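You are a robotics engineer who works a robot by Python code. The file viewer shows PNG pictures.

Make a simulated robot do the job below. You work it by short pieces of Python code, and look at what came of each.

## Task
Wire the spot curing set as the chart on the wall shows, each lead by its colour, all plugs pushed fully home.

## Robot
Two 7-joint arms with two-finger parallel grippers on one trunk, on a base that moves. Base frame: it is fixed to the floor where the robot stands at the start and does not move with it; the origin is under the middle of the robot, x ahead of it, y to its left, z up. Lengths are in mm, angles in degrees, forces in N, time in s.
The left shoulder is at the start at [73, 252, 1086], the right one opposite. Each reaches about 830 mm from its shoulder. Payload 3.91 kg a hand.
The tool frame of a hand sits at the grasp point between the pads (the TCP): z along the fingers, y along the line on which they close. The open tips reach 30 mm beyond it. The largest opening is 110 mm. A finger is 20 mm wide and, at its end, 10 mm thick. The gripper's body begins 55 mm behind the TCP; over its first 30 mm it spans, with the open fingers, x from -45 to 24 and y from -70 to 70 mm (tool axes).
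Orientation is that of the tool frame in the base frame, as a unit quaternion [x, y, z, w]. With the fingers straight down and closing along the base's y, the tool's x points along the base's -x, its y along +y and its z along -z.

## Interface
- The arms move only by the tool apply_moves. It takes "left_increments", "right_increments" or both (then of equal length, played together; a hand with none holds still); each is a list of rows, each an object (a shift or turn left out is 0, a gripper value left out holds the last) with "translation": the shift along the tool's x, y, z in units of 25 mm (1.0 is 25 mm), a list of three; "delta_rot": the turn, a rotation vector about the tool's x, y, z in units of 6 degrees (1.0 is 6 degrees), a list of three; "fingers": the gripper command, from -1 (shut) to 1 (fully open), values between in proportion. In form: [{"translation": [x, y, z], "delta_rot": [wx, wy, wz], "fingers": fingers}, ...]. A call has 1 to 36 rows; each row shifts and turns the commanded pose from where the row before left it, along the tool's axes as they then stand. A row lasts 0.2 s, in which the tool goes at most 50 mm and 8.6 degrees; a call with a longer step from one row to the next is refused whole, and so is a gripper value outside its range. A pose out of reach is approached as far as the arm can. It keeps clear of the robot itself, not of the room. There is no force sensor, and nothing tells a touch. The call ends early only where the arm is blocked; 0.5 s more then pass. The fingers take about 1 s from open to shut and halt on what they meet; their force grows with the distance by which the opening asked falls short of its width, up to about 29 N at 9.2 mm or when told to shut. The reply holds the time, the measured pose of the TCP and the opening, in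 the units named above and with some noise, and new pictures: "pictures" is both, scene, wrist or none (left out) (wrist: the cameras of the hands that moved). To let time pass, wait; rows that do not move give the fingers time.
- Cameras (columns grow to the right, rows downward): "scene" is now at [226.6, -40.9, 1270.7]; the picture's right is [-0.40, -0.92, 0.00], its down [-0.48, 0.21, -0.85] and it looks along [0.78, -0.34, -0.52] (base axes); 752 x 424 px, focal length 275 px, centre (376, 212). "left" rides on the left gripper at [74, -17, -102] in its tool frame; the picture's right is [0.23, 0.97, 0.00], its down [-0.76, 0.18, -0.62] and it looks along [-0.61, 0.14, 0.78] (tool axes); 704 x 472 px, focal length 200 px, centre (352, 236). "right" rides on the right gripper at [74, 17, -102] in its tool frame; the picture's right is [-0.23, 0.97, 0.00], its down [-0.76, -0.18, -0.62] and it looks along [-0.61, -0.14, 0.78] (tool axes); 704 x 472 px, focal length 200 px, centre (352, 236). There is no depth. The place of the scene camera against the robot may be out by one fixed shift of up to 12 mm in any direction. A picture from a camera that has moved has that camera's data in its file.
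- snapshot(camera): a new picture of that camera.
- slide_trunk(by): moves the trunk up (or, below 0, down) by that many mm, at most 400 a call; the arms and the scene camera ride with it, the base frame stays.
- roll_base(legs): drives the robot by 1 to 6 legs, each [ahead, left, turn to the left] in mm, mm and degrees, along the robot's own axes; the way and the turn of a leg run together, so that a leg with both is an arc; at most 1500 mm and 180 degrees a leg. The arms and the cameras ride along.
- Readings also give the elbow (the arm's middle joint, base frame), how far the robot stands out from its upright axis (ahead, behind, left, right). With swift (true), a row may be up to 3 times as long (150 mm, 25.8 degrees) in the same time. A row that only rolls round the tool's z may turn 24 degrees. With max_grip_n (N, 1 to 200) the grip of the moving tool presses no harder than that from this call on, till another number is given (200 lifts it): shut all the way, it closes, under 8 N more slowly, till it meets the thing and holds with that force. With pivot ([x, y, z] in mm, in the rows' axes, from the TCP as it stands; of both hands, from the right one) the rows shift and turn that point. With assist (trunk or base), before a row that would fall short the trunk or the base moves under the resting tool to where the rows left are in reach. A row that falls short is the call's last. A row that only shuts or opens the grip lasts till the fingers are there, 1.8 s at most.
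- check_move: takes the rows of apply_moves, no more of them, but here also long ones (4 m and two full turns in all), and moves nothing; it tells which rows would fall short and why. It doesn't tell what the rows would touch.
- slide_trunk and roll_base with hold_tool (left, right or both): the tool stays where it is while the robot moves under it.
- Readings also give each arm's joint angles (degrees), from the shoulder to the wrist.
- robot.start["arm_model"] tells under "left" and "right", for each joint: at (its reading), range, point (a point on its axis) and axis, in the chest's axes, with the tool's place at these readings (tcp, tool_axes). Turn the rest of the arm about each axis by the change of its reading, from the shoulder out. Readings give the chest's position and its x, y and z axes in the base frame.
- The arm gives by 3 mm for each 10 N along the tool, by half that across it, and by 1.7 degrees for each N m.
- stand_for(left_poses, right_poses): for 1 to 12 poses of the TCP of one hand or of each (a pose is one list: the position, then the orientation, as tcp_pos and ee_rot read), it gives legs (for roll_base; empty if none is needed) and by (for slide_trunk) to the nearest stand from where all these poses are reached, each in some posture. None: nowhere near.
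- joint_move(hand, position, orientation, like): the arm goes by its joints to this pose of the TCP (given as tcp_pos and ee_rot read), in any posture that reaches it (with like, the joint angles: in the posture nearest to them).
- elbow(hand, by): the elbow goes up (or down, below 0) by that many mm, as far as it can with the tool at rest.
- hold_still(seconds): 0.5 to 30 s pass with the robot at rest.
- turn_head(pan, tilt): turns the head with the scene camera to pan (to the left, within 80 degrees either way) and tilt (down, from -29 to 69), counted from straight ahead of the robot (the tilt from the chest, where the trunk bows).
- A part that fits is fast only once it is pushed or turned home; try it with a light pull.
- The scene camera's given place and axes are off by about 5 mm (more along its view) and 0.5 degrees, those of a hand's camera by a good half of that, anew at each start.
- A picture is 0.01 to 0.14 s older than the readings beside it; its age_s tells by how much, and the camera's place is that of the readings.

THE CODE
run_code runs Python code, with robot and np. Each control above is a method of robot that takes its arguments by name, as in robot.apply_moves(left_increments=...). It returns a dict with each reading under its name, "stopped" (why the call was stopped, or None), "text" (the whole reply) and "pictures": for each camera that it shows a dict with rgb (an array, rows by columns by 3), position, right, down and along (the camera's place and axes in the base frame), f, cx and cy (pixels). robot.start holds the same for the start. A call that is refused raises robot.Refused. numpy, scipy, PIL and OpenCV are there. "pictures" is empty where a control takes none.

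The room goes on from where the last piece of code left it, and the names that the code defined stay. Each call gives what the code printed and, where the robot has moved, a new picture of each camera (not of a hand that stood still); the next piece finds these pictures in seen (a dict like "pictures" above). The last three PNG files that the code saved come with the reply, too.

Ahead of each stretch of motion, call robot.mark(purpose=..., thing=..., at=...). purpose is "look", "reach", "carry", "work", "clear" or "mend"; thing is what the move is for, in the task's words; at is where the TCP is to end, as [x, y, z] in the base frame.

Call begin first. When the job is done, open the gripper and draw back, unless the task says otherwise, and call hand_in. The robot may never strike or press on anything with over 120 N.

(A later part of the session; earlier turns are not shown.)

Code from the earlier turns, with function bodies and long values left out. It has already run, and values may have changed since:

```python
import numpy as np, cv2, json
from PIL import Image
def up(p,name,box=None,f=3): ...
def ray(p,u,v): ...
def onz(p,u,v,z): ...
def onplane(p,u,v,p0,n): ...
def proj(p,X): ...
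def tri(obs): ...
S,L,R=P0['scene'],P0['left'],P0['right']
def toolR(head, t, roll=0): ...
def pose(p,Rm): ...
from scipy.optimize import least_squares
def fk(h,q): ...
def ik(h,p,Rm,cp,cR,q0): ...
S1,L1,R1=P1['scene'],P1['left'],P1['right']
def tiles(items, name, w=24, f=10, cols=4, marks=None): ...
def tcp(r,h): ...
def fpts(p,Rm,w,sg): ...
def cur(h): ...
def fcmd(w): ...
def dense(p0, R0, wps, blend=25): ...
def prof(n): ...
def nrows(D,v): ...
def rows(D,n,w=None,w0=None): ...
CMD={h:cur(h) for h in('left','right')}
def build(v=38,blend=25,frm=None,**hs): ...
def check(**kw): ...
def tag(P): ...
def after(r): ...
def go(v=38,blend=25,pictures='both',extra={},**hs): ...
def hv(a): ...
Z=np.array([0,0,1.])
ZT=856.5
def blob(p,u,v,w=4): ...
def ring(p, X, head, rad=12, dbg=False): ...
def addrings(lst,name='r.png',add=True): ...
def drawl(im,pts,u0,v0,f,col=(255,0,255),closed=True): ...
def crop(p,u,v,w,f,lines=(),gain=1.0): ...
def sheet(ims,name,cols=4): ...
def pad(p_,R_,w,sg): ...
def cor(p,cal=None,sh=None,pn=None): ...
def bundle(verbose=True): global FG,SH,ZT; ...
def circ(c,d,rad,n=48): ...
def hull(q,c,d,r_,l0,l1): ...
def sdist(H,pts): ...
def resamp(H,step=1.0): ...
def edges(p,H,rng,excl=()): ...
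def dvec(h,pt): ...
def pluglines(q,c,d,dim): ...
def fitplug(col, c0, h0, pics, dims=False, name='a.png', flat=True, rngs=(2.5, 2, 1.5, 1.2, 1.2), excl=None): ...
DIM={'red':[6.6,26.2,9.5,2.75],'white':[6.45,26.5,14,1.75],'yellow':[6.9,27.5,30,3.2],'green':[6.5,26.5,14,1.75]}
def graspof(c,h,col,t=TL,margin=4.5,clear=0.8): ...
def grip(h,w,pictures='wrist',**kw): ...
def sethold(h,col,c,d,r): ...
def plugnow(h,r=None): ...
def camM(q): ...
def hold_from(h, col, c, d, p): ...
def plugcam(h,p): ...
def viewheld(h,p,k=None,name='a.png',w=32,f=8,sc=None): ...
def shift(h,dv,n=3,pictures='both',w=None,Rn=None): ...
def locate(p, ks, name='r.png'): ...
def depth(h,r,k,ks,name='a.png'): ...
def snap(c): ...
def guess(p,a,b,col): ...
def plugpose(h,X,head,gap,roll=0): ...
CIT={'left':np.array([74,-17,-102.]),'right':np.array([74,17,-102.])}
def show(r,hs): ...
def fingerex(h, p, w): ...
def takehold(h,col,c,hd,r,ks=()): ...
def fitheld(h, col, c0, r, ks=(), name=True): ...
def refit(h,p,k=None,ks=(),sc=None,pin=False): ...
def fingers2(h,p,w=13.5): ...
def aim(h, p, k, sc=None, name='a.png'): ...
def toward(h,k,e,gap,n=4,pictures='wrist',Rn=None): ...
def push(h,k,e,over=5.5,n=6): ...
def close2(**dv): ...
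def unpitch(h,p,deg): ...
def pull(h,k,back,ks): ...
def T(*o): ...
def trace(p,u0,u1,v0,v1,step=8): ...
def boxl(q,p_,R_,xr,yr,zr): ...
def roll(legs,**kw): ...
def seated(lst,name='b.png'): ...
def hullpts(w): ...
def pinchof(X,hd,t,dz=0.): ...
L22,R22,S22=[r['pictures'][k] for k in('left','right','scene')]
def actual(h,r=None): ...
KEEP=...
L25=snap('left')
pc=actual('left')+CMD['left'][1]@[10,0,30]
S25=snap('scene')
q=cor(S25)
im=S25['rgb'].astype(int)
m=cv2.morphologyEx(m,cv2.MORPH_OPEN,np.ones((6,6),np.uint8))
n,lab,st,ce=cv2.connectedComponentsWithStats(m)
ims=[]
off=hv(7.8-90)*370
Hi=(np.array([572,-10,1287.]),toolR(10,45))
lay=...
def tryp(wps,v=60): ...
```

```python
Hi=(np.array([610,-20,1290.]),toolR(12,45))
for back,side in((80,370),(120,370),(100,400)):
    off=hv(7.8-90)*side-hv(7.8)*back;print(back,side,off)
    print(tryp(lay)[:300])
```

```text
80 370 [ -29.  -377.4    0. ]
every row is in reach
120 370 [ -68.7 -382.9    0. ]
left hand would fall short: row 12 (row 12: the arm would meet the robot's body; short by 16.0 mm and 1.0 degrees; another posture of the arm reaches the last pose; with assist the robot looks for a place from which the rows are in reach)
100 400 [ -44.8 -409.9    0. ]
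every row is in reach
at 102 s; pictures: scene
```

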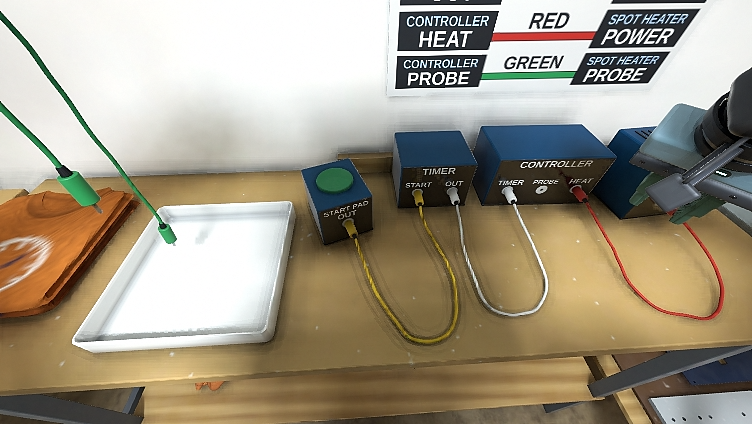

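```python
print('A rest',onz(cor(S25),194,243,900),onz(cor(S25),194,243,915),'pinch',pc)
r=shift('left',Z*30,6,'none')
robot.mark(purpose='carry',thing='green lead',at=[572,-426,1292])
r=roll([[-90,-395,0]])
```

```text
A rest [667.1   1.9 900. ] [656.6 -10.8 915. ] pinch [ 621.1  -20.1 1234. ]
left [ 608.2  -20.6 1290.7] err [-1.8 -0.6 -1.3] rot err [ 0.1 -0.2  0.1] w 2.6 q [165.3, 48.1, -75.6, 111.6, -86.4, 105.9, -113.2]
chest [264.5, -305.4, 1096.6] t 106.0
[ 173.7 -726.7    7.1]
left [ 574.9 -439.2 1292. ] err [-3.1  1.3  0. ] rot err [ 0.1 -0.2  0.3] w 2.6 q [165.3, 48.1, -75.6, 111.6, -86.4, 105.9, -113.2]
right [  638.5 -1037.7  1018.5] err [-2.2  3.6 -1.5] rot err [-0.1 -0.3 -0.1] w 32.3 q [-10.1, 113.3, 55.5, 130.6, -92.5, 96.6, -70.1]
chest [228.4, -720.1, 1096.2] t 110.0
at 110 s; pictures: scene, right, left
```

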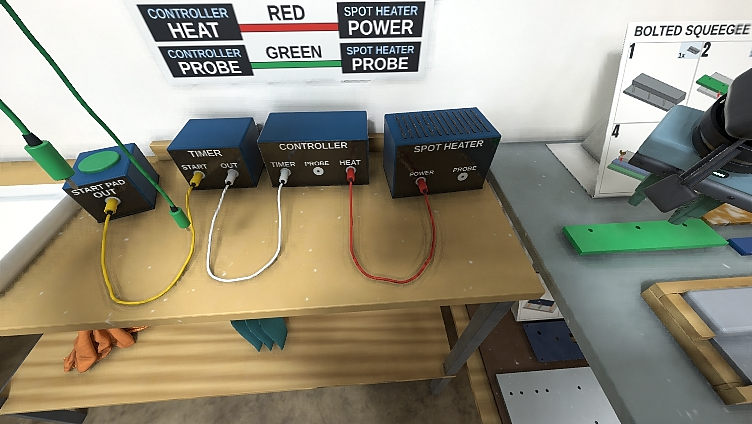

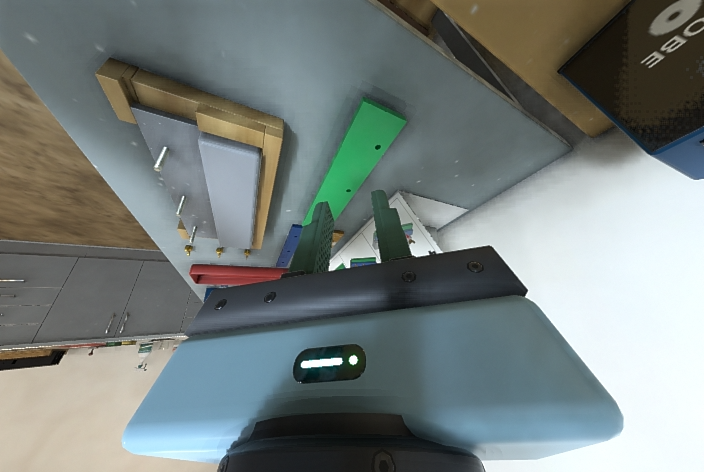

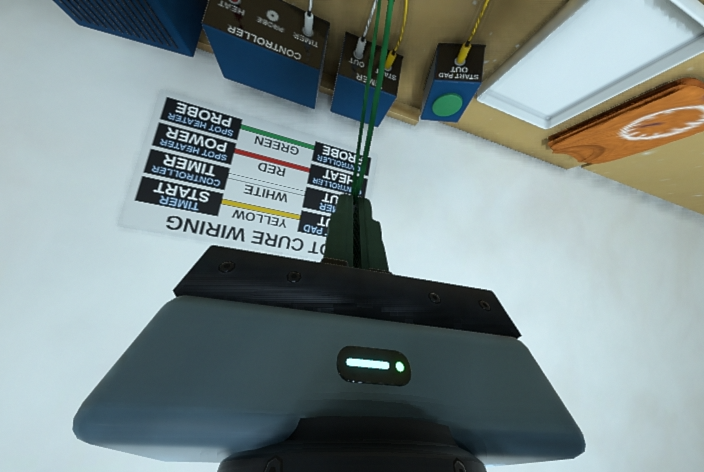

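```python
wp=[([697,-573,1275],toolR(10,30,-20)),([697,-573,1240],toolR(10,29,-20))]
t=robot.check_move(**build(v=14,blend=30,left=dict(wp=wp+[([690,-573,1200],toolR(10,26,-20))])))['text'];print(t)
if 'every row' in t:
    robot.mark(purpose='carry',thing='green lead',at=[690,-573,1200])
    r=go(v=14,blend=30,left=dict(wp=wp+[([690,-573,1203],toolR(10,26,-20))]));KEEP+=list(r['pictures'].values())
    up(r['pictures']['scene'],'a.png',(200,100,460,320),5)
```

```text
every row is in reach
left [ 689.4 -571.  1202.5] err [-0.6  2.  -0.5] rot err [-0.1 -0.3  0.2] w 2.6 q [148.1, 31.5, -77.2, 95.7, -82.6, 87.3, -103.4]
chest [228.4, -718.0, 1098.2] t 117.1
at 117 s; pictures: scene, left, a.png
```

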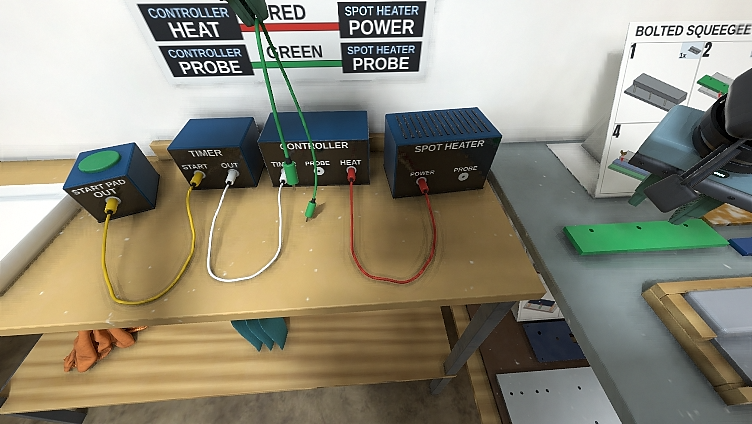

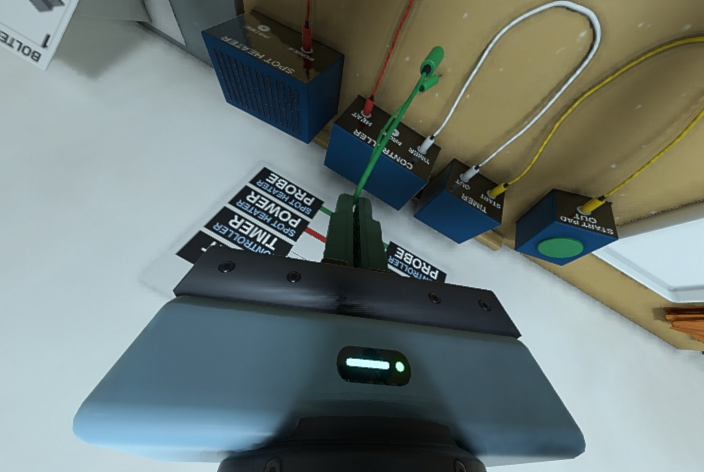

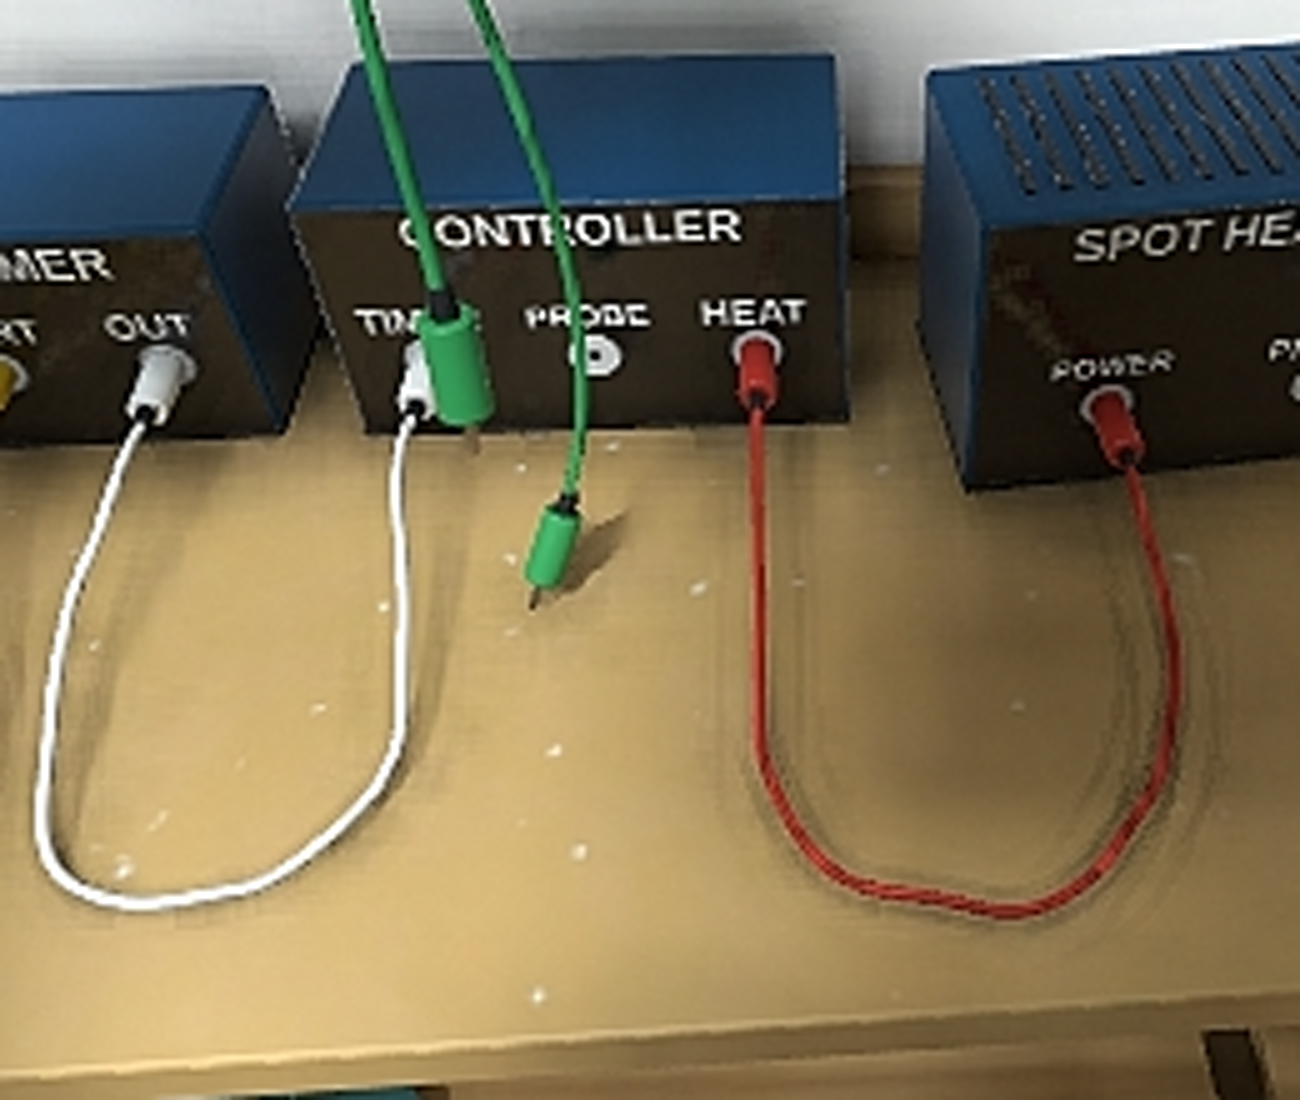

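```python
S26,L26=r['pictures']['scene'],r['pictures']['left'];pc=actual('left')+CMD['left'][1]@[10,0,30];print('pinch',pc)
print('A tip',onz(cor(S26),306.6,221.6,ZT+1.5))
T((S26,313.5,201),(L26,424,86));T((S26,290,164.5),(L26,428,68))
tiles([(L26,430,70)],'a.png',w=32,f=10,cols=1)
print('red',[onz(cor(S26),u,v,z) for u,v,z in[(352,250,ZT+2),(375,278,ZT+2),(402,282,ZT+2),(432,256,ZT+2),(434,225,ZT+15)]])
print('white',[onz(cor(S26),u,v,z) for u,v,z in[(280,248,ZT+2),(280,225,ZT+12),(250,277,ZT+2)]])
print('corner',onz(cor(S26),548,291,ZT),onz(cor(S26),487,180,ZT))
```

```text
pinch [ 695.4 -580.9 1173.1]
A tip [ 719.  -563.4  862.3]
[ 729.5 -579.   904.1] [[-1.0, 0.5], [-1.3, 0.0]]
[ 659.2 -587.2 1036.7] [[-0.1, 0.1], [-0.2, 0.0]]
red [array([ 659.5, -652.5,  862.8]), array([ 608.9, -693. ,  862.8]), array([ 603.8, -734.4,  862.8]), array([ 653.3, -784.8,  862.8]), array([ 709.3, -791.8,  875.8])]
white [array([ 658.4, -531.5,  862.8]), array([ 700.1, -522.3,  872.8]), array([ 602.5, -500.6,  862.8])]
corner [ 599.3 -952.8  860.8] [ 854.  -921.8  860.8]
at 117 s; pictures: a.png
```

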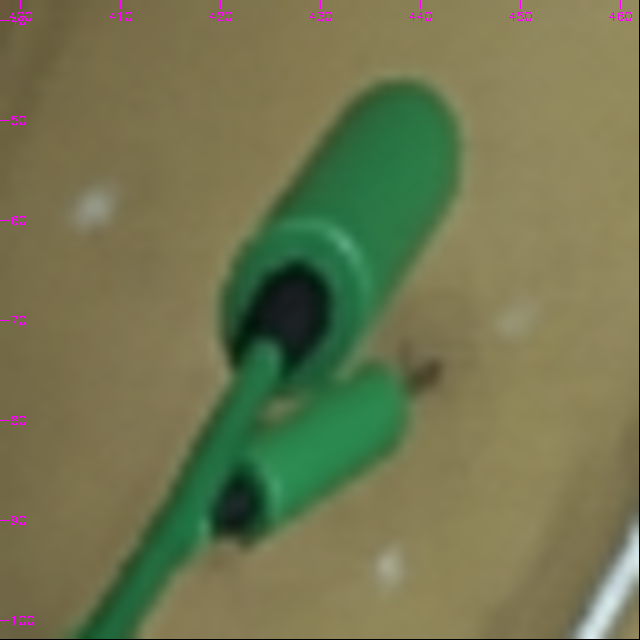

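```python
wp=[([652,-632,1188],toolR(15,22,-22)),([685,-740,1132],toolR(28,18,-28)),([757,-812,1090],toolR(35,18,-32)),([745,-812,1055],toolR(35,18,-32))]
rest=[([685,-795,990],toolR(40,10,-30)),([620,-745,925],toolR(50,5,-25))]
t=robot.check_move(**build(v=25,blend=25,left=dict(wp=wp+rest)))['text'];print(t)
if 'every row' in t:
    robot.mark(purpose='carry',thing='green lead',at=[620,-745,925])
    r=go(v=16,blend=25,left=dict(wp=wp));KEEP+=list(r['pictures'].values())
    up(r['pictures']['scene'],'a.png',(240,100,520,320),5)
```

```text
every row is in reach
left [ 744.6 -809.1 1054.6] err [-0.4  2.9 -0.4] rot err [-0.1  0.   0. ] w 2.6 q [137.6, -3.2, -89.9, 78.4, -102.6, 70.4, -60.5]
chest [228.2, -717.8, 1097.8] t 122.7
at 123 s; pictures: scene, left, a.png
```

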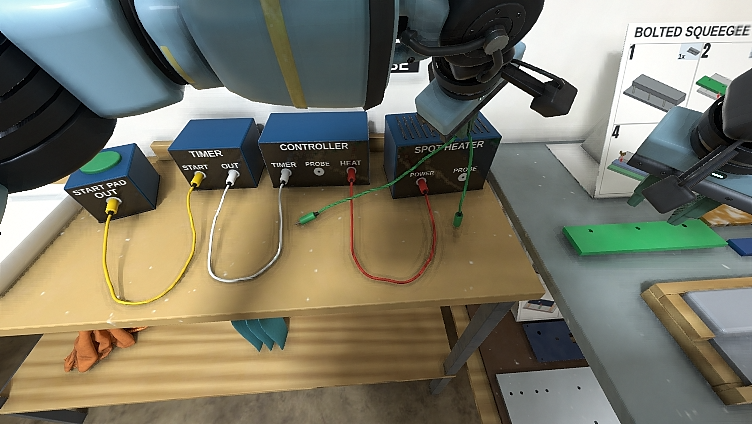

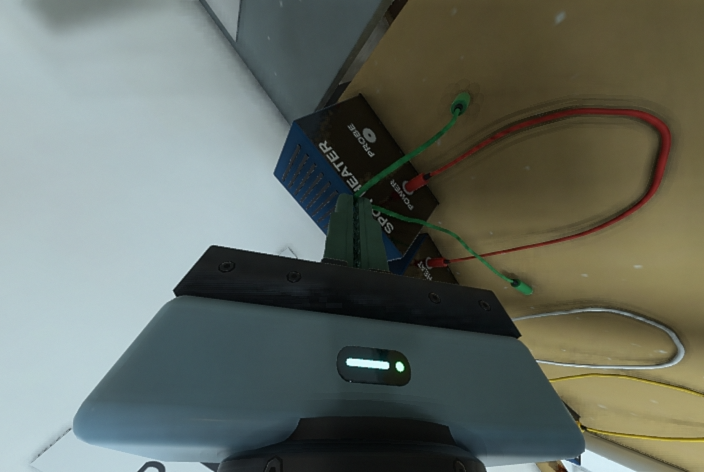

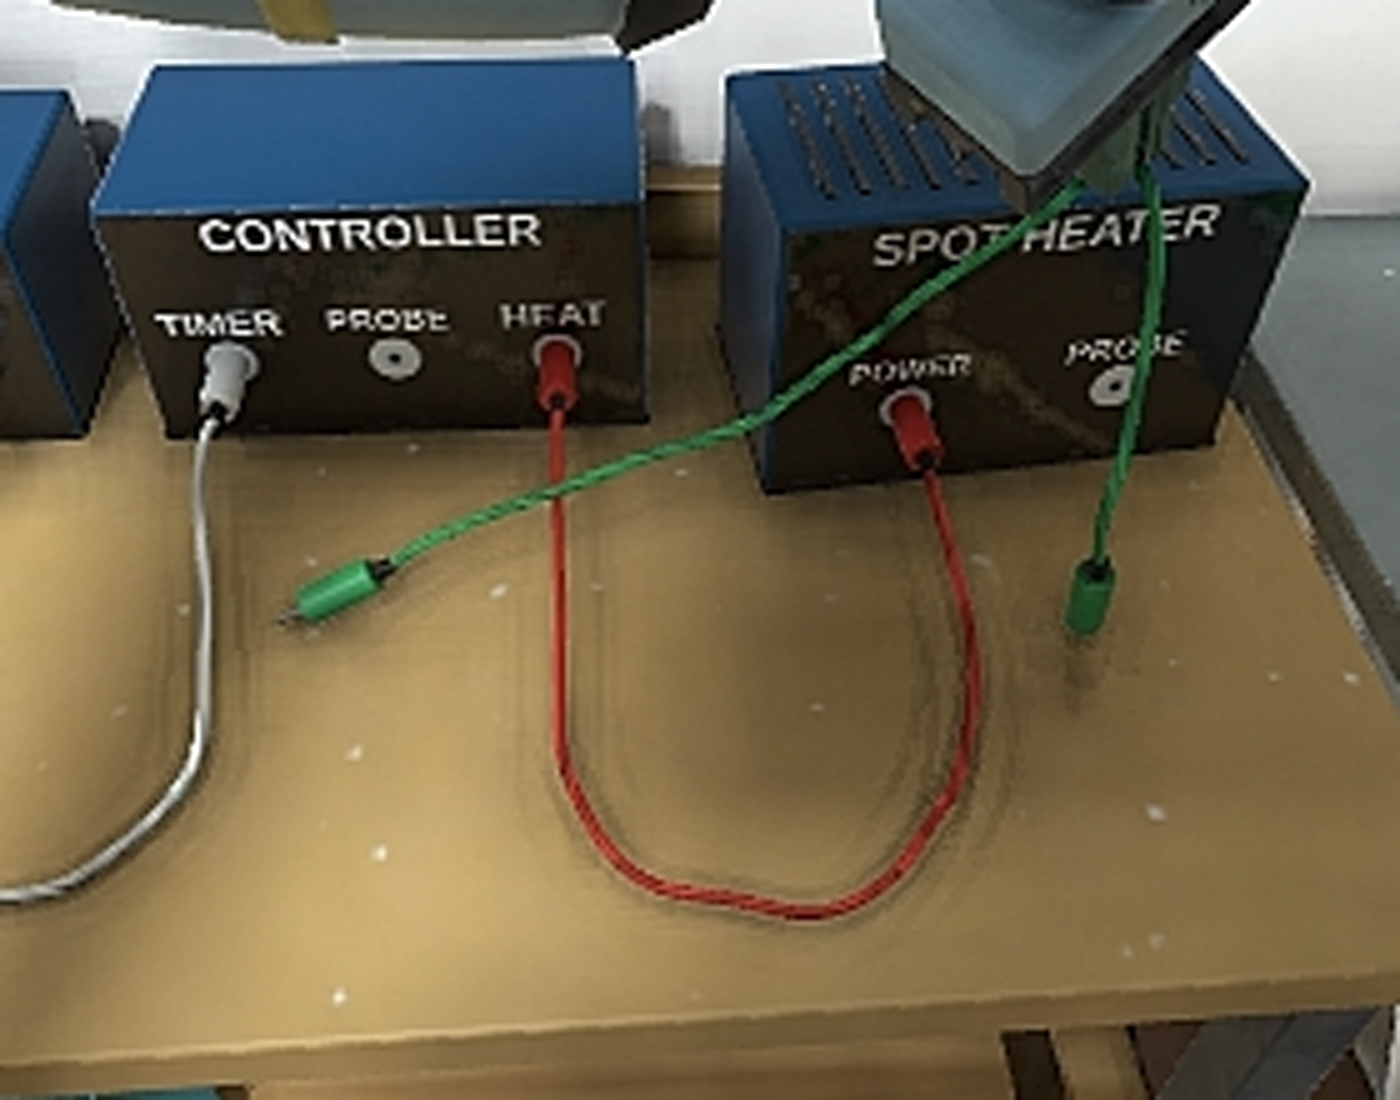

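```python
S27,L27=r['pictures']['scene'],r['pictures']['left']
print('B tip',onz(cor(S27),455.3,231,ZT+1.5),'A tip',onz(cor(S27),295.5,224.3,ZT+1.5));T((S27,459.8,214),(L27,457,108))
for end in ([590,-800,925],[600,-790,930],[610,-780,930]):
    wp=[([690,-822,1060],toolR(30,18,-32)),([635,-822,1030],toolR(22,10,-35)),([595,-812,970],toolR(22,5,-35)),(end,toolR(25,0,-32))]
    t=robot.check_move(**build(v=16,blend=25,left=dict(wp=wp)))['text'];print(end,t[:260])
```

```text
B tip [ 709.6 -832.2  862.3] A tip [ 712.8 -544.1  862.3]
[ 712.3 -832.   903.4] [[0.3, 0.2], [-0.3, 0.9]]
[590, -800, 925] every row is in reach
[600, -790, 930] every row is in reach
[610, -780, 930] every row is in reach
at 124 s; pictures: scene
```

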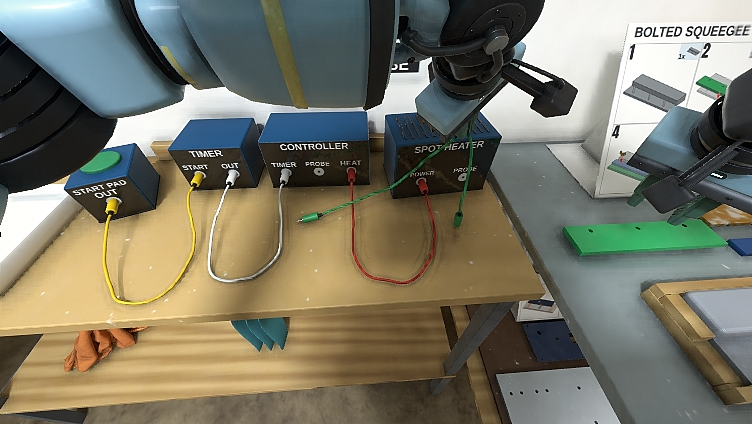

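```python
wp=[([690,-820,1056],toolR(40,10,-32)),([640,-818,1025],toolR(48,-3,-30)),([612,-805,975],toolR(55,-12,-25))]
t=robot.check_move(**build(v=16,blend=25,left=dict(wp=wp+[([605,-775,915],toolR(60,-14,-22))])))['text'];print(t[:260])
if 'every row' in t:
    r=go(v=16,blend=25,left=dict(wp=wp));KEEP+=list(r['pictures'].values())
    up(r['pictures']['scene'],'a.png',(240,100,520,320),5)
```

```text
every row is in reach
left [ 612.1 -801.   973.3] err [ 0.1  4.  -1.7] rot err [ 0.1 -0.1  0.1] w 2.3 q [129.0, 6.5, -87.9, 103.9, -95.7, 67.1, -34.4]
chest [228.4, -718.3, 1094.4] t 127.0
at 127 s; pictures: scene, left, a.png
```

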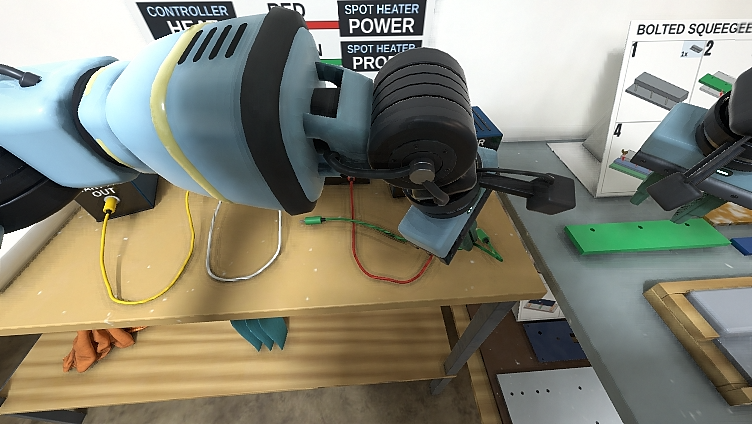

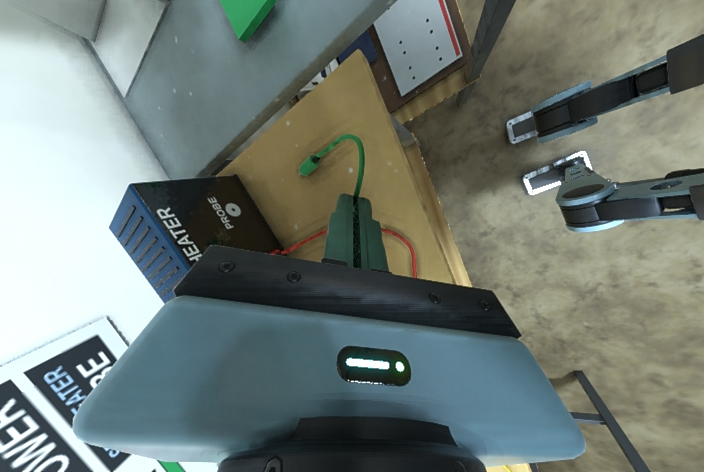

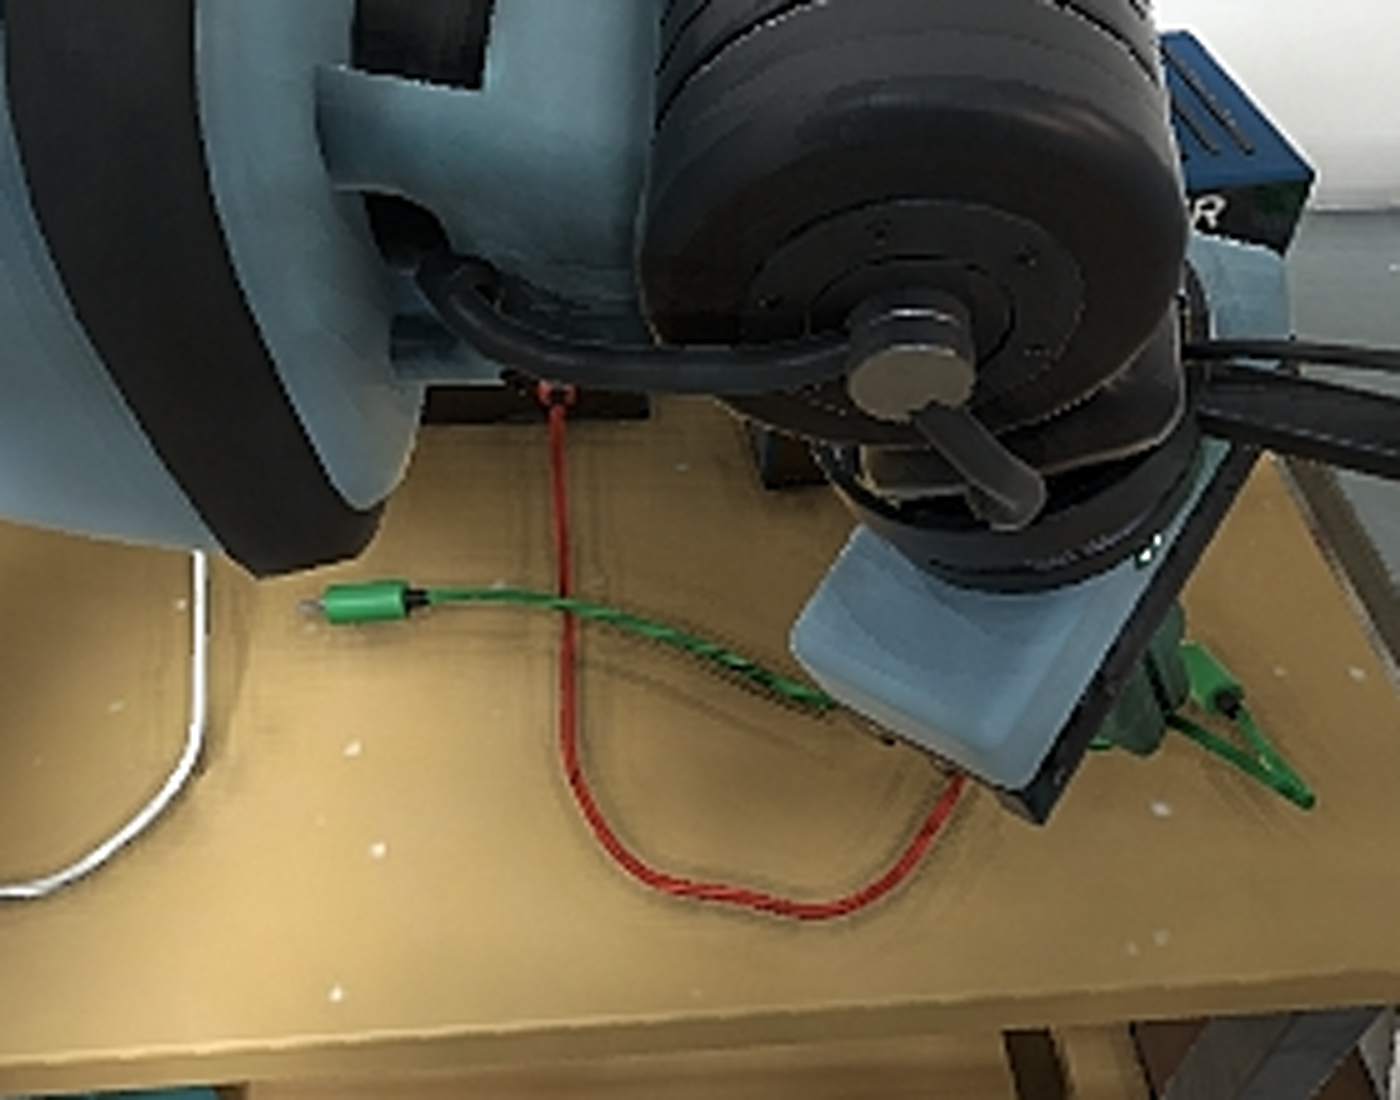

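```python
r=go(v=18,pictures='none',left=dict(wp=[([605,-772,905],toolR(60,-14,-22))]))
robot.mark(purpose='clear',thing='green lead',at=[605,-772,905])
r=grip('left',32,'both');KEEP+=list(r['pictures'].values());up(r['pictures']['scene'],'a.png',(240,100,520,320),5)
```

```text
left [ 606.3 -768.2  905. ] err [1.3 3.8 0. ] rot err [ 0.1 -0.1  0.3] w 2.6 q [123.0, 11.4, -93.9, 108.7, -101.9, 63.5, -28.8]
chest [229.1, -718.3, 1096.0] t 129.6
left [ 607.9 -769.2  904.8] err [ 2.9  2.8 -0.2] rot err [ 0.1 -0.2  0.3] w 32.4 q [122.9, 11.4, -93.9, 108.7, -102.0, 63.4, -28.9]
chest [229.1, -718.2, 1096.0] t 130.1
at 130 s; pictures: scene, left, a.png
```

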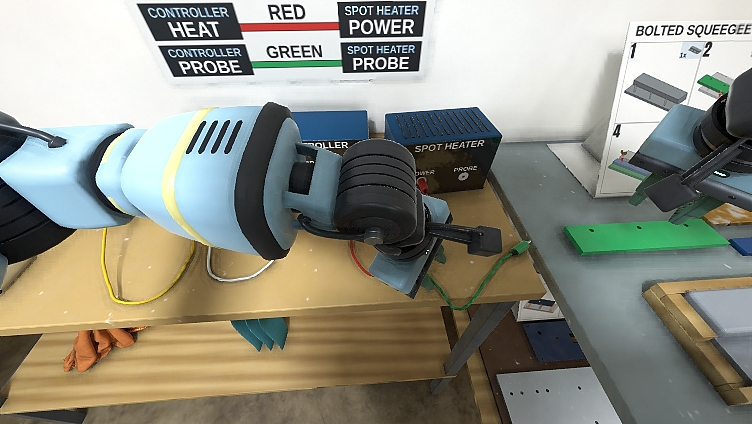

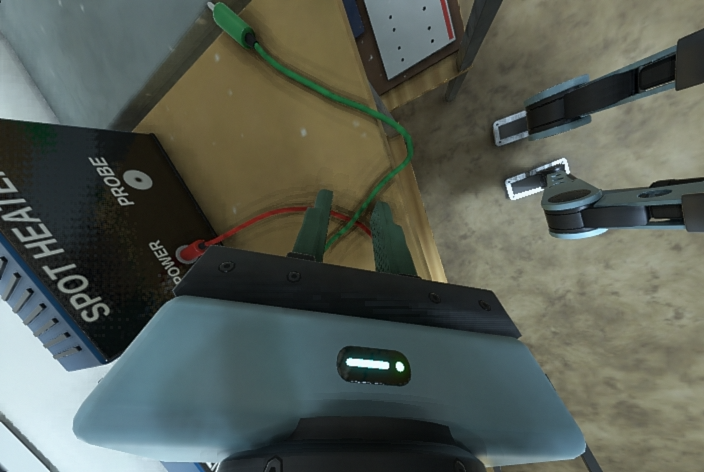

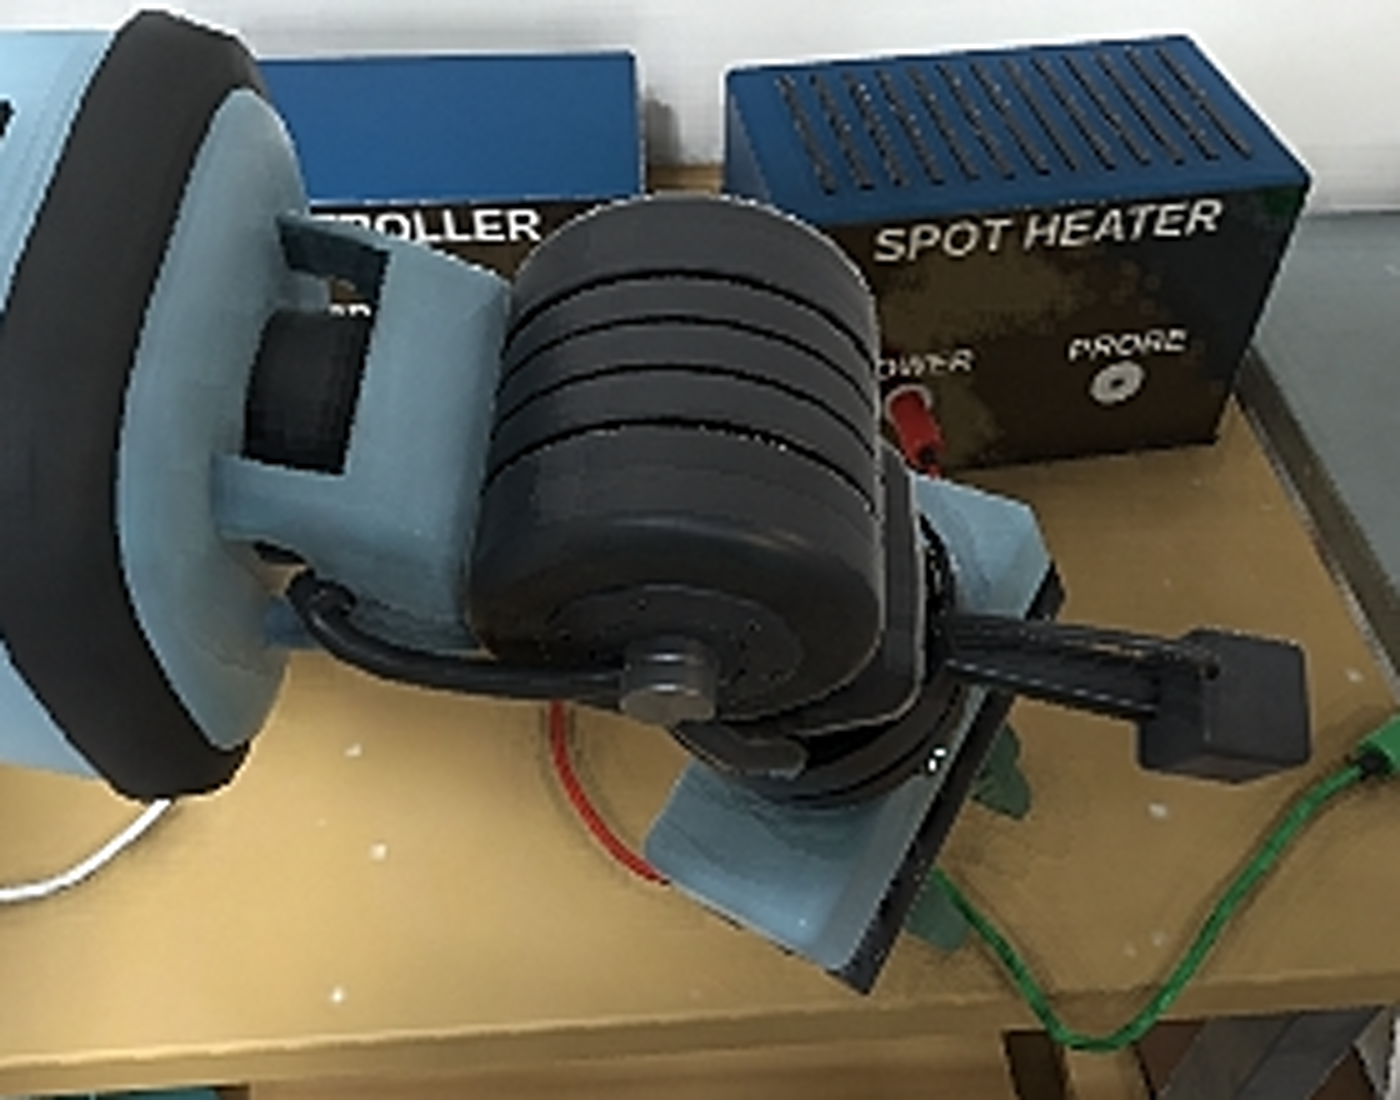

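```python
S28,L28,R28=snap('scene'),snap('left'),snap('right')
sheet([crop(S28,515,252,48,6),crop(L28,235,40,48,6)],'a.png');Image.fromarray(R28['rgb']).save('b.png')
print(onz(cor(S28),515,251,ZT+7),onz(cor(S28),527,243,ZT+7),onz(cor(L28),249,37,ZT+7),onz(cor(L28),218,10,ZT+7))
```

```text
[ 665.4 -921.   867.8] [ 682.8 -946.3  867.8] [ 661.8 -919.9  867.8] [ 680.5 -945.6  867.8]
at 130 s; pictures: a.png, b.png
```

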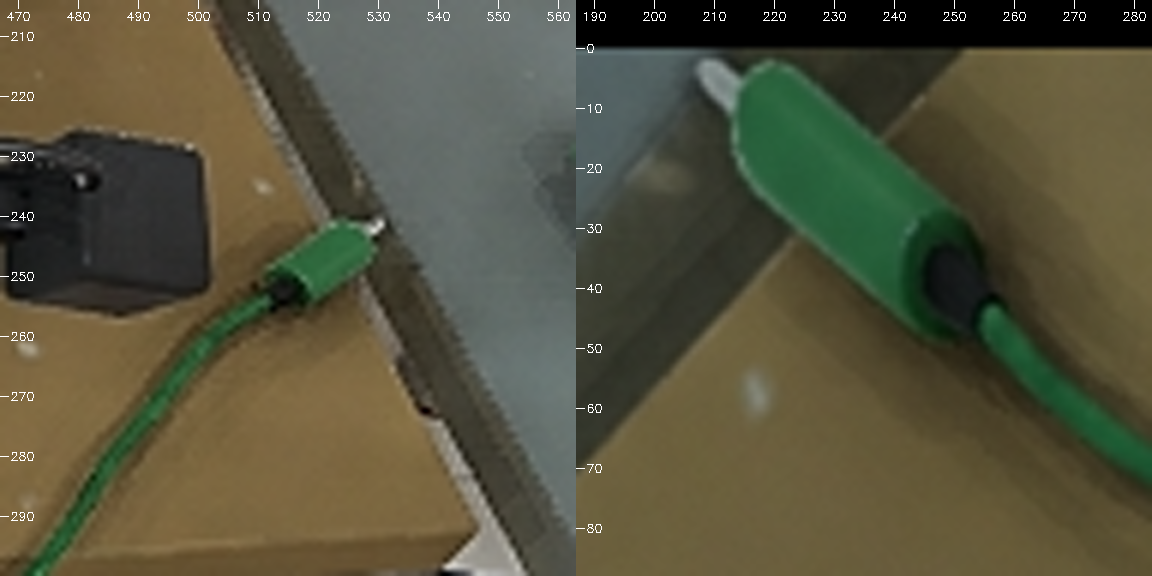

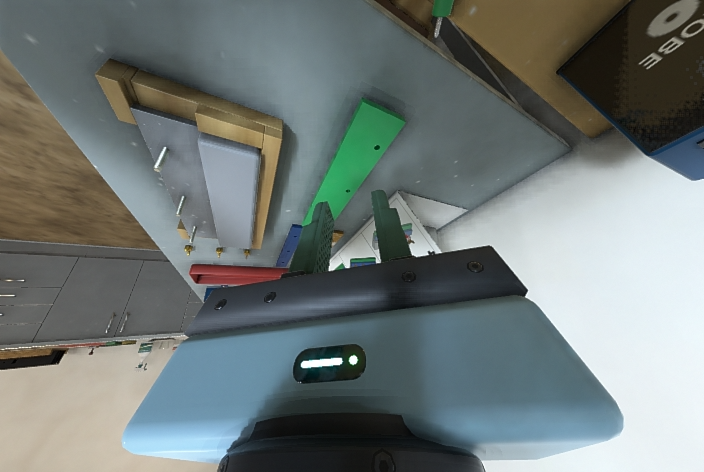

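```python
DIM['green'][:2]=[6.9,26.8]
locate(S28,['hPROBE'],None);locate(L28,['hPROBE'],None)
cGB,hGB,_,i1=fitplug('green',[664,-921,ZT+6.9],-54,[S28,L28],flat=False,name='a.png')
cGA,hGA=onz(cor(r['pictures']['scene']),321,220,ZT+7),98.;print(cGA)
GL,RgL=graspof(cGA,hGA,'green');GR,RgR=graspof(cGB,hGB,'green');p,Rm=CMD['left']
plan=dict(left=dict(wp=[(p-Rm[:,2]*60,Rm),([680,-640,990],toolR(90,18)),(GL-RgL[:,2]*50,RgL)],w=32),right=dict(wp=[(GR-RgR[:,2]*60+Z*30+[0,-40,0],RgR),(GR-RgR[:,2]*50,RgR)],w=32))
t=robot.check_move(**build(v=30,**plan))['text'];print(t)
if 'every row' in t:
    robot.mark(purpose='reach',thing='green lead',at=GL.round().tolist())
    r=go(v=30,**plan);L29,R29,S29=[r['pictures'][k] for k in('left','right','scene')];KEEP+=[L29,R29,S29]
```

```text
scene pose fix [-0.04, -0.09, 0.0, 0.02, -0.01, -0.01] res [-0.0, -0.0]
left pose fix [-0.47, 0.11, -0.46, -0.0, -0.06, -0.01] res [-0.1, 0.0]
green rear [ 664.3 -921.1  868.1] head -53.9 pitch -1.5 r 7.09 len 26.8
[ 719.  -590.7  867.8]
every row is in reach
left [ 722.1 -608.7  939.3] err [0.2 2.4 1. ] rot err [0.2 0.  0.2] w 32.4 q [133.7, 0.8, -106.1, 67.8, -82.6, 103.4, -25.6]
right [ 652.7 -899.9  938.1] err [ 0.5  4.7 -0.2] rot err [0.  0.  0.1] w 32.3 q [-29.7, 141.3, 60.8, 124.5, -92.2, 89.1, -38.5]
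chest [229.5, -719.1, 1095.0] t 133.9
at 134 s; pictures: scene, right, left, a.png
```

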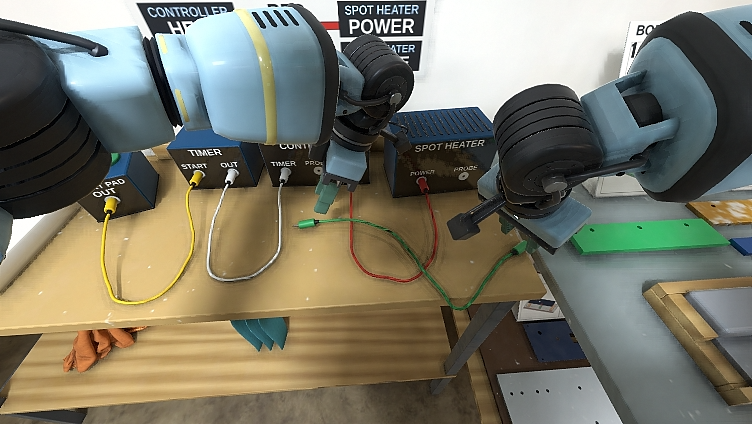

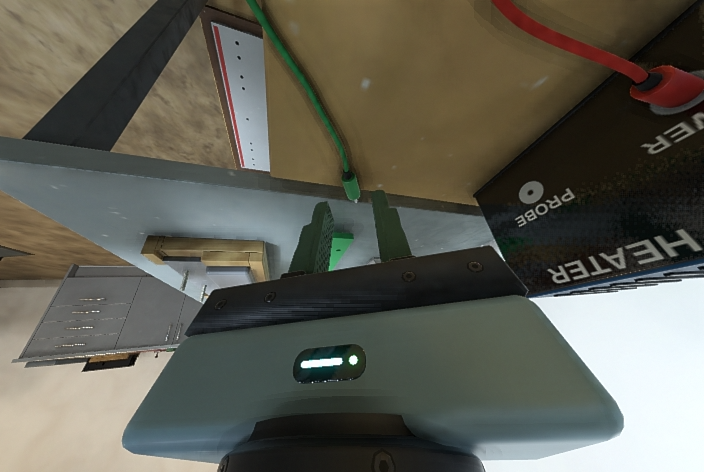

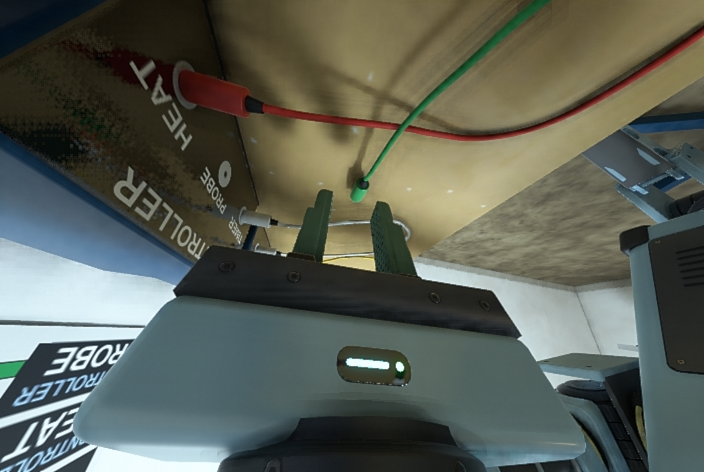

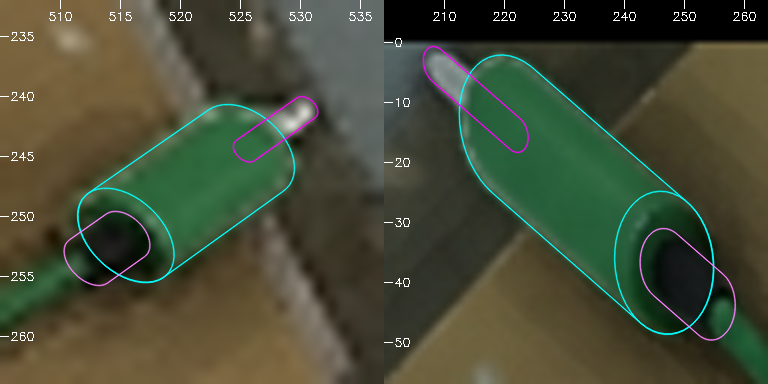

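```python
locate(S29,['hPROBE'],None);locate(L29,['cPROBE'],None);locate(R29,['hPROBE'],None)
c0,h0=guess(S29,(314,222),(298,225.5),'green');print(c0,h0)
cGA,hGA,_,i1=fitplug('green',c0,h0,[S29,L29],flat=False,name=None,rngs=(3,3,2.5,2,1.5,1.2))
cGB,hGB,_,i2=fitplug('green',cGB,hGB,[S28,L28,R29],flat=False,name=None)
sheet(i1+[crop(L29,362,185,24,8,(),1.4)]+i2,'a.png',3)
```

```text
scene pose fix [-0.05, -0.08, 0.0, 0.01, -0.01, -0.01] res [-0.0, -0.0]
left pose fix [-0.22, -0.95, -0.31, 0.03, -0.02, 0.01] res [-0.0, -0.1]
right pose fix [-0.39, -0.26, 0.25, 0.01, -0.03, -0.02] res [-0.0, -0.0]
[ 713.5 -579.1  867.8] 109.40866260992908
green rear [ 711.5 -581.4  869.9] head 103.7 pitch -6.5 r 6.9 len 26.8
green rear [ 667.2 -924.5  864.1] head -54.0 pitch -0.5 r 7.26 len 26.8
at 134 s; pictures: a.png
```

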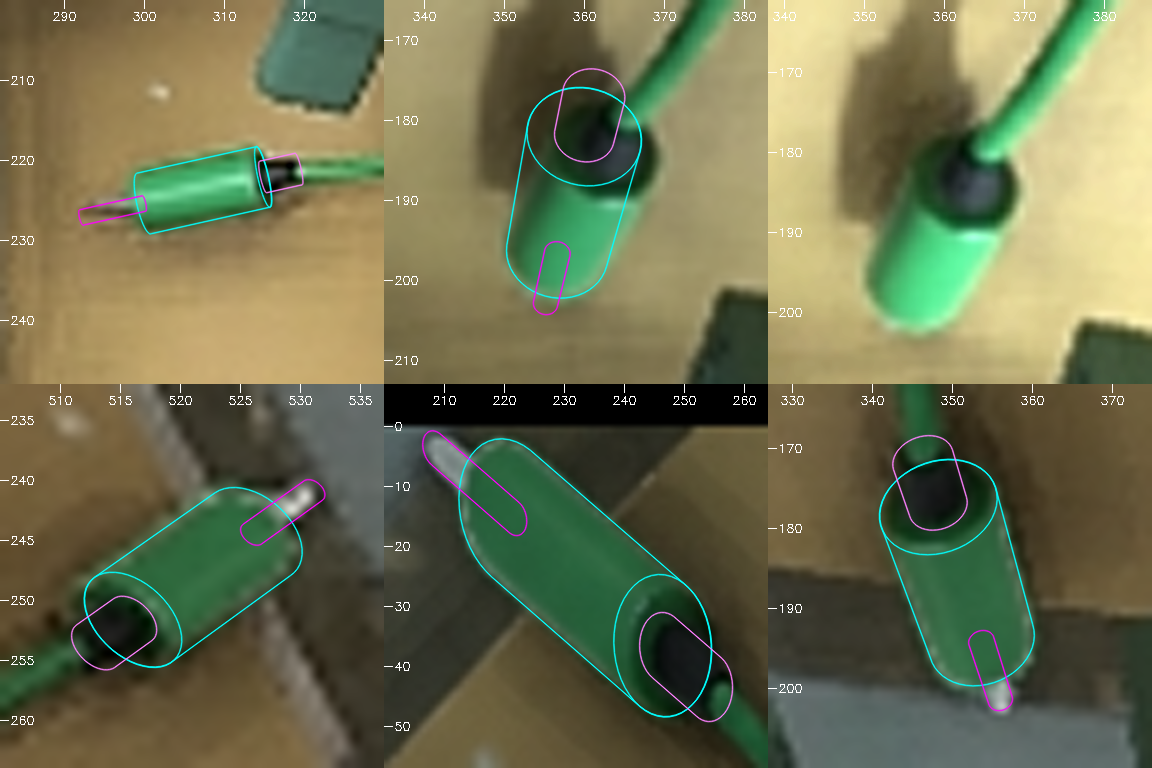

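```python
a=T((S29,314.6,221.6),(L29,362.7,183.8));b=T((S29,299.5,225.2),(L29,356.5,196.2));d=b-a;print(np.linalg.norm(d),np.degrees(np.arctan2(d[1],d[0])),np.degrees(np.arcsin(d[2]/np.linalg.norm(d))))
def fit3(col,c,d,pics,rngs=(1.5,1.2,1.0,1.0),touch=True,excl={}):
    dim=DIM[col];x=np.r_[c,np.degrees(np.arctan2(d[1],d[0])),np.degrees(np.arcsin(d[2]/np.linalg.norm(d)))];Qs=[cor(p) for p in pics]
    for rng in rngs:
        c,d=x[:3],dvec(x[3],x[4]);E=[]
        for p,q in zip(pics,Qs):
            ex=[(hull(q,c,d,4,-14,0),1.0),(hull(q,c,d,dim[3],dim[1],dim[1]+dim[2]),0.8)]+excl.get(id(p),[])
            E.append((edges(p,hull(q,c,d,dim[0],0,dim[1]),rng,ex),edges(p,hull(q,c,d,dim[0],0,.01),rng,ex) if p['cam']!='scene' else np.zeros((0,2))))
        def f(x):
            d=dvec(x[3],x[4]);res=[]
            for q,(e1,e2) in zip(Qs,E):
                if len(e1): res.append(sdist(hull(q,x[:3],d,dim[0],0,dim[1]),e1)[0]/.5)
                if len(e2): res.append(sdist(hull(q,x[:3],d,dim[0],0,.01),e2)[0]/.5)
            e=np.concatenate(res);low=min(x[2]-dim[0],x[2]+d[2]*dim[1]-dim[0]*np.cos(np.radians(x[4])))
            return np.r_[np.sign(e)*np.sqrt(np.log1p(e*e)),(low-ZT)/(.3 if touch else 30)]
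        x=least_squares(f,x).x
    c,d=x[:3],dvec(x[3],x[4]);ims=[]
    for p,q in zip(pics,Qs):
        Ls=pluglines(q,c,d,dim);m=proj(q,c+d*15);ims.append(crop(p,m[0],m[1],24,8,Ls,1.3))
    print('rear',c,'head %.1f pitch %.1f'%(x[3],x[4]));return c,x[3],x[4],ims
cGA,hGA,pGA,i1=fit3('green',a,d,[S29,L29])
cGB,hGB,_,i2=fitplug('green',cGB,hGB,[R29],dims=True,name=None)
sheet(i1+i2,'a.png',3)
```

```text
[ 709.4 -582.3  872.9] [[0.3, 0.3], [-0.5, 0.6]]
[ 705.5 -554.9  866.5] [[0.2, 0.2], [-0.3, 0.3]]
28.440770711670506 98.1120145968046 -12.902513112154812
rear [ 708.8 -581.9  871.5] head 97.2 pitch -8.5
green rear [ 666.5 -922.3  867.9] head -54.3 pitch -0.0 r 7.15 len 25.4
at 134 s; pictures: a.png
```

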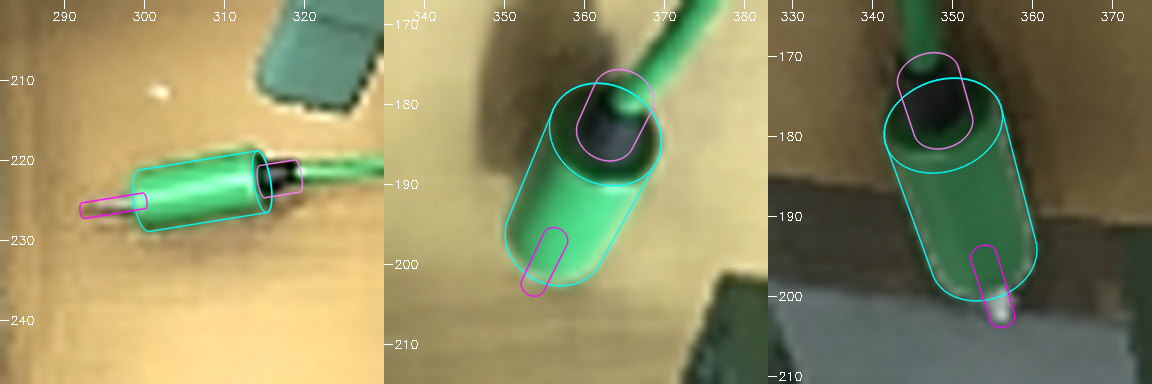

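```python
def rebase(h,p):
    Rm=CMD[h][1];q=cor(p);q0=cor(p,pn=np.zeros(6));CMD[h]=(p['position']+(q['position']-q0['position'])-Rm@CIT[h],Rm)
rebase('left',L29);rebase('right',R29)
cGB=np.array([665.8,-921.6,ZT+6.9]);hGB=-54.2
GR,RgR=graspof(cGB,hGB,'green');GR=GR-hv(hGB)*0.5
RgL=toolR(hGA,16);GL=cGA-RgL@np.array([10.2,0.6,20.5]);print(GL,GR)
r=go(v=18,left=dict(wp=[(GL,RgL)],w=30),right=dict(wp=[(GR,RgR)],w=30))
L30,R30,S30=[r['pictures'][k] for k in('left','right','scene')];KEEP+=[L30,R30,S30]
locate(L30,['cPROBE'],None);locate(R30,['hPROBE'],None)
cGA,hGA,pGA,i1=fit3('green',cGA,dvec(hGA,pGA),[S29,L29,L30],rngs=(2.5,2,1.5,1.2,1))
cGB,hGB,_,i2=fitplug('green',cGB,hGB,[R30],name=None)
sheet(i1[2:]+[crop(L30,352,208,32,6,(),1.3)]+i2+[crop(R30,352,208,32,6,(),1.3)],'a.png',4)
for h,c in(('left',cGA),('right',cGB)): print(CMD[h][1].T@(c-actual(h)))
```

```text
[ 708.9 -577.7  894. ] [ 665.8 -921.6  893. ]
left [ 707.2 -576.5  895.8] err [-1.7  1.3  1.8] rot err [ 0.1 -0.3  0.4] w 30.2 q [130.2, 12.4, -105.1, 81.4, -85.1, 93.4, -22.5]
right [ 665.8 -922.3  893.9] err [ 0.  -0.7  1. ] rot err [-0.1 -0.  -0.3] w 30.3 q [-33.6, 139.4, 55.7, 123.0, -99.2, 84.7, -39.2]
chest [229.5, -719.1, 1095.0] t 135.4
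left pose fix [-0.35, -0.89, -0.67, 0.02, -0.03, 0.01] res [-0.0, -0.0]
right pose fix [0.03, -0.76, -0.07, 0.02, 0.01, -0.02] res [0.0, -0.0]
rear [ 708.3 -582.8  872. ] head 96.9 pitch -9.9
green rear [ 664.7 -920.8  867.7] head -54.5 pitch -0.0 r 6.91 len 26.8
[12.7 -0.3 21.1]
[12.8 -0.1 23. ]
at 135 s; pictures: scene, right, left, a.png
```

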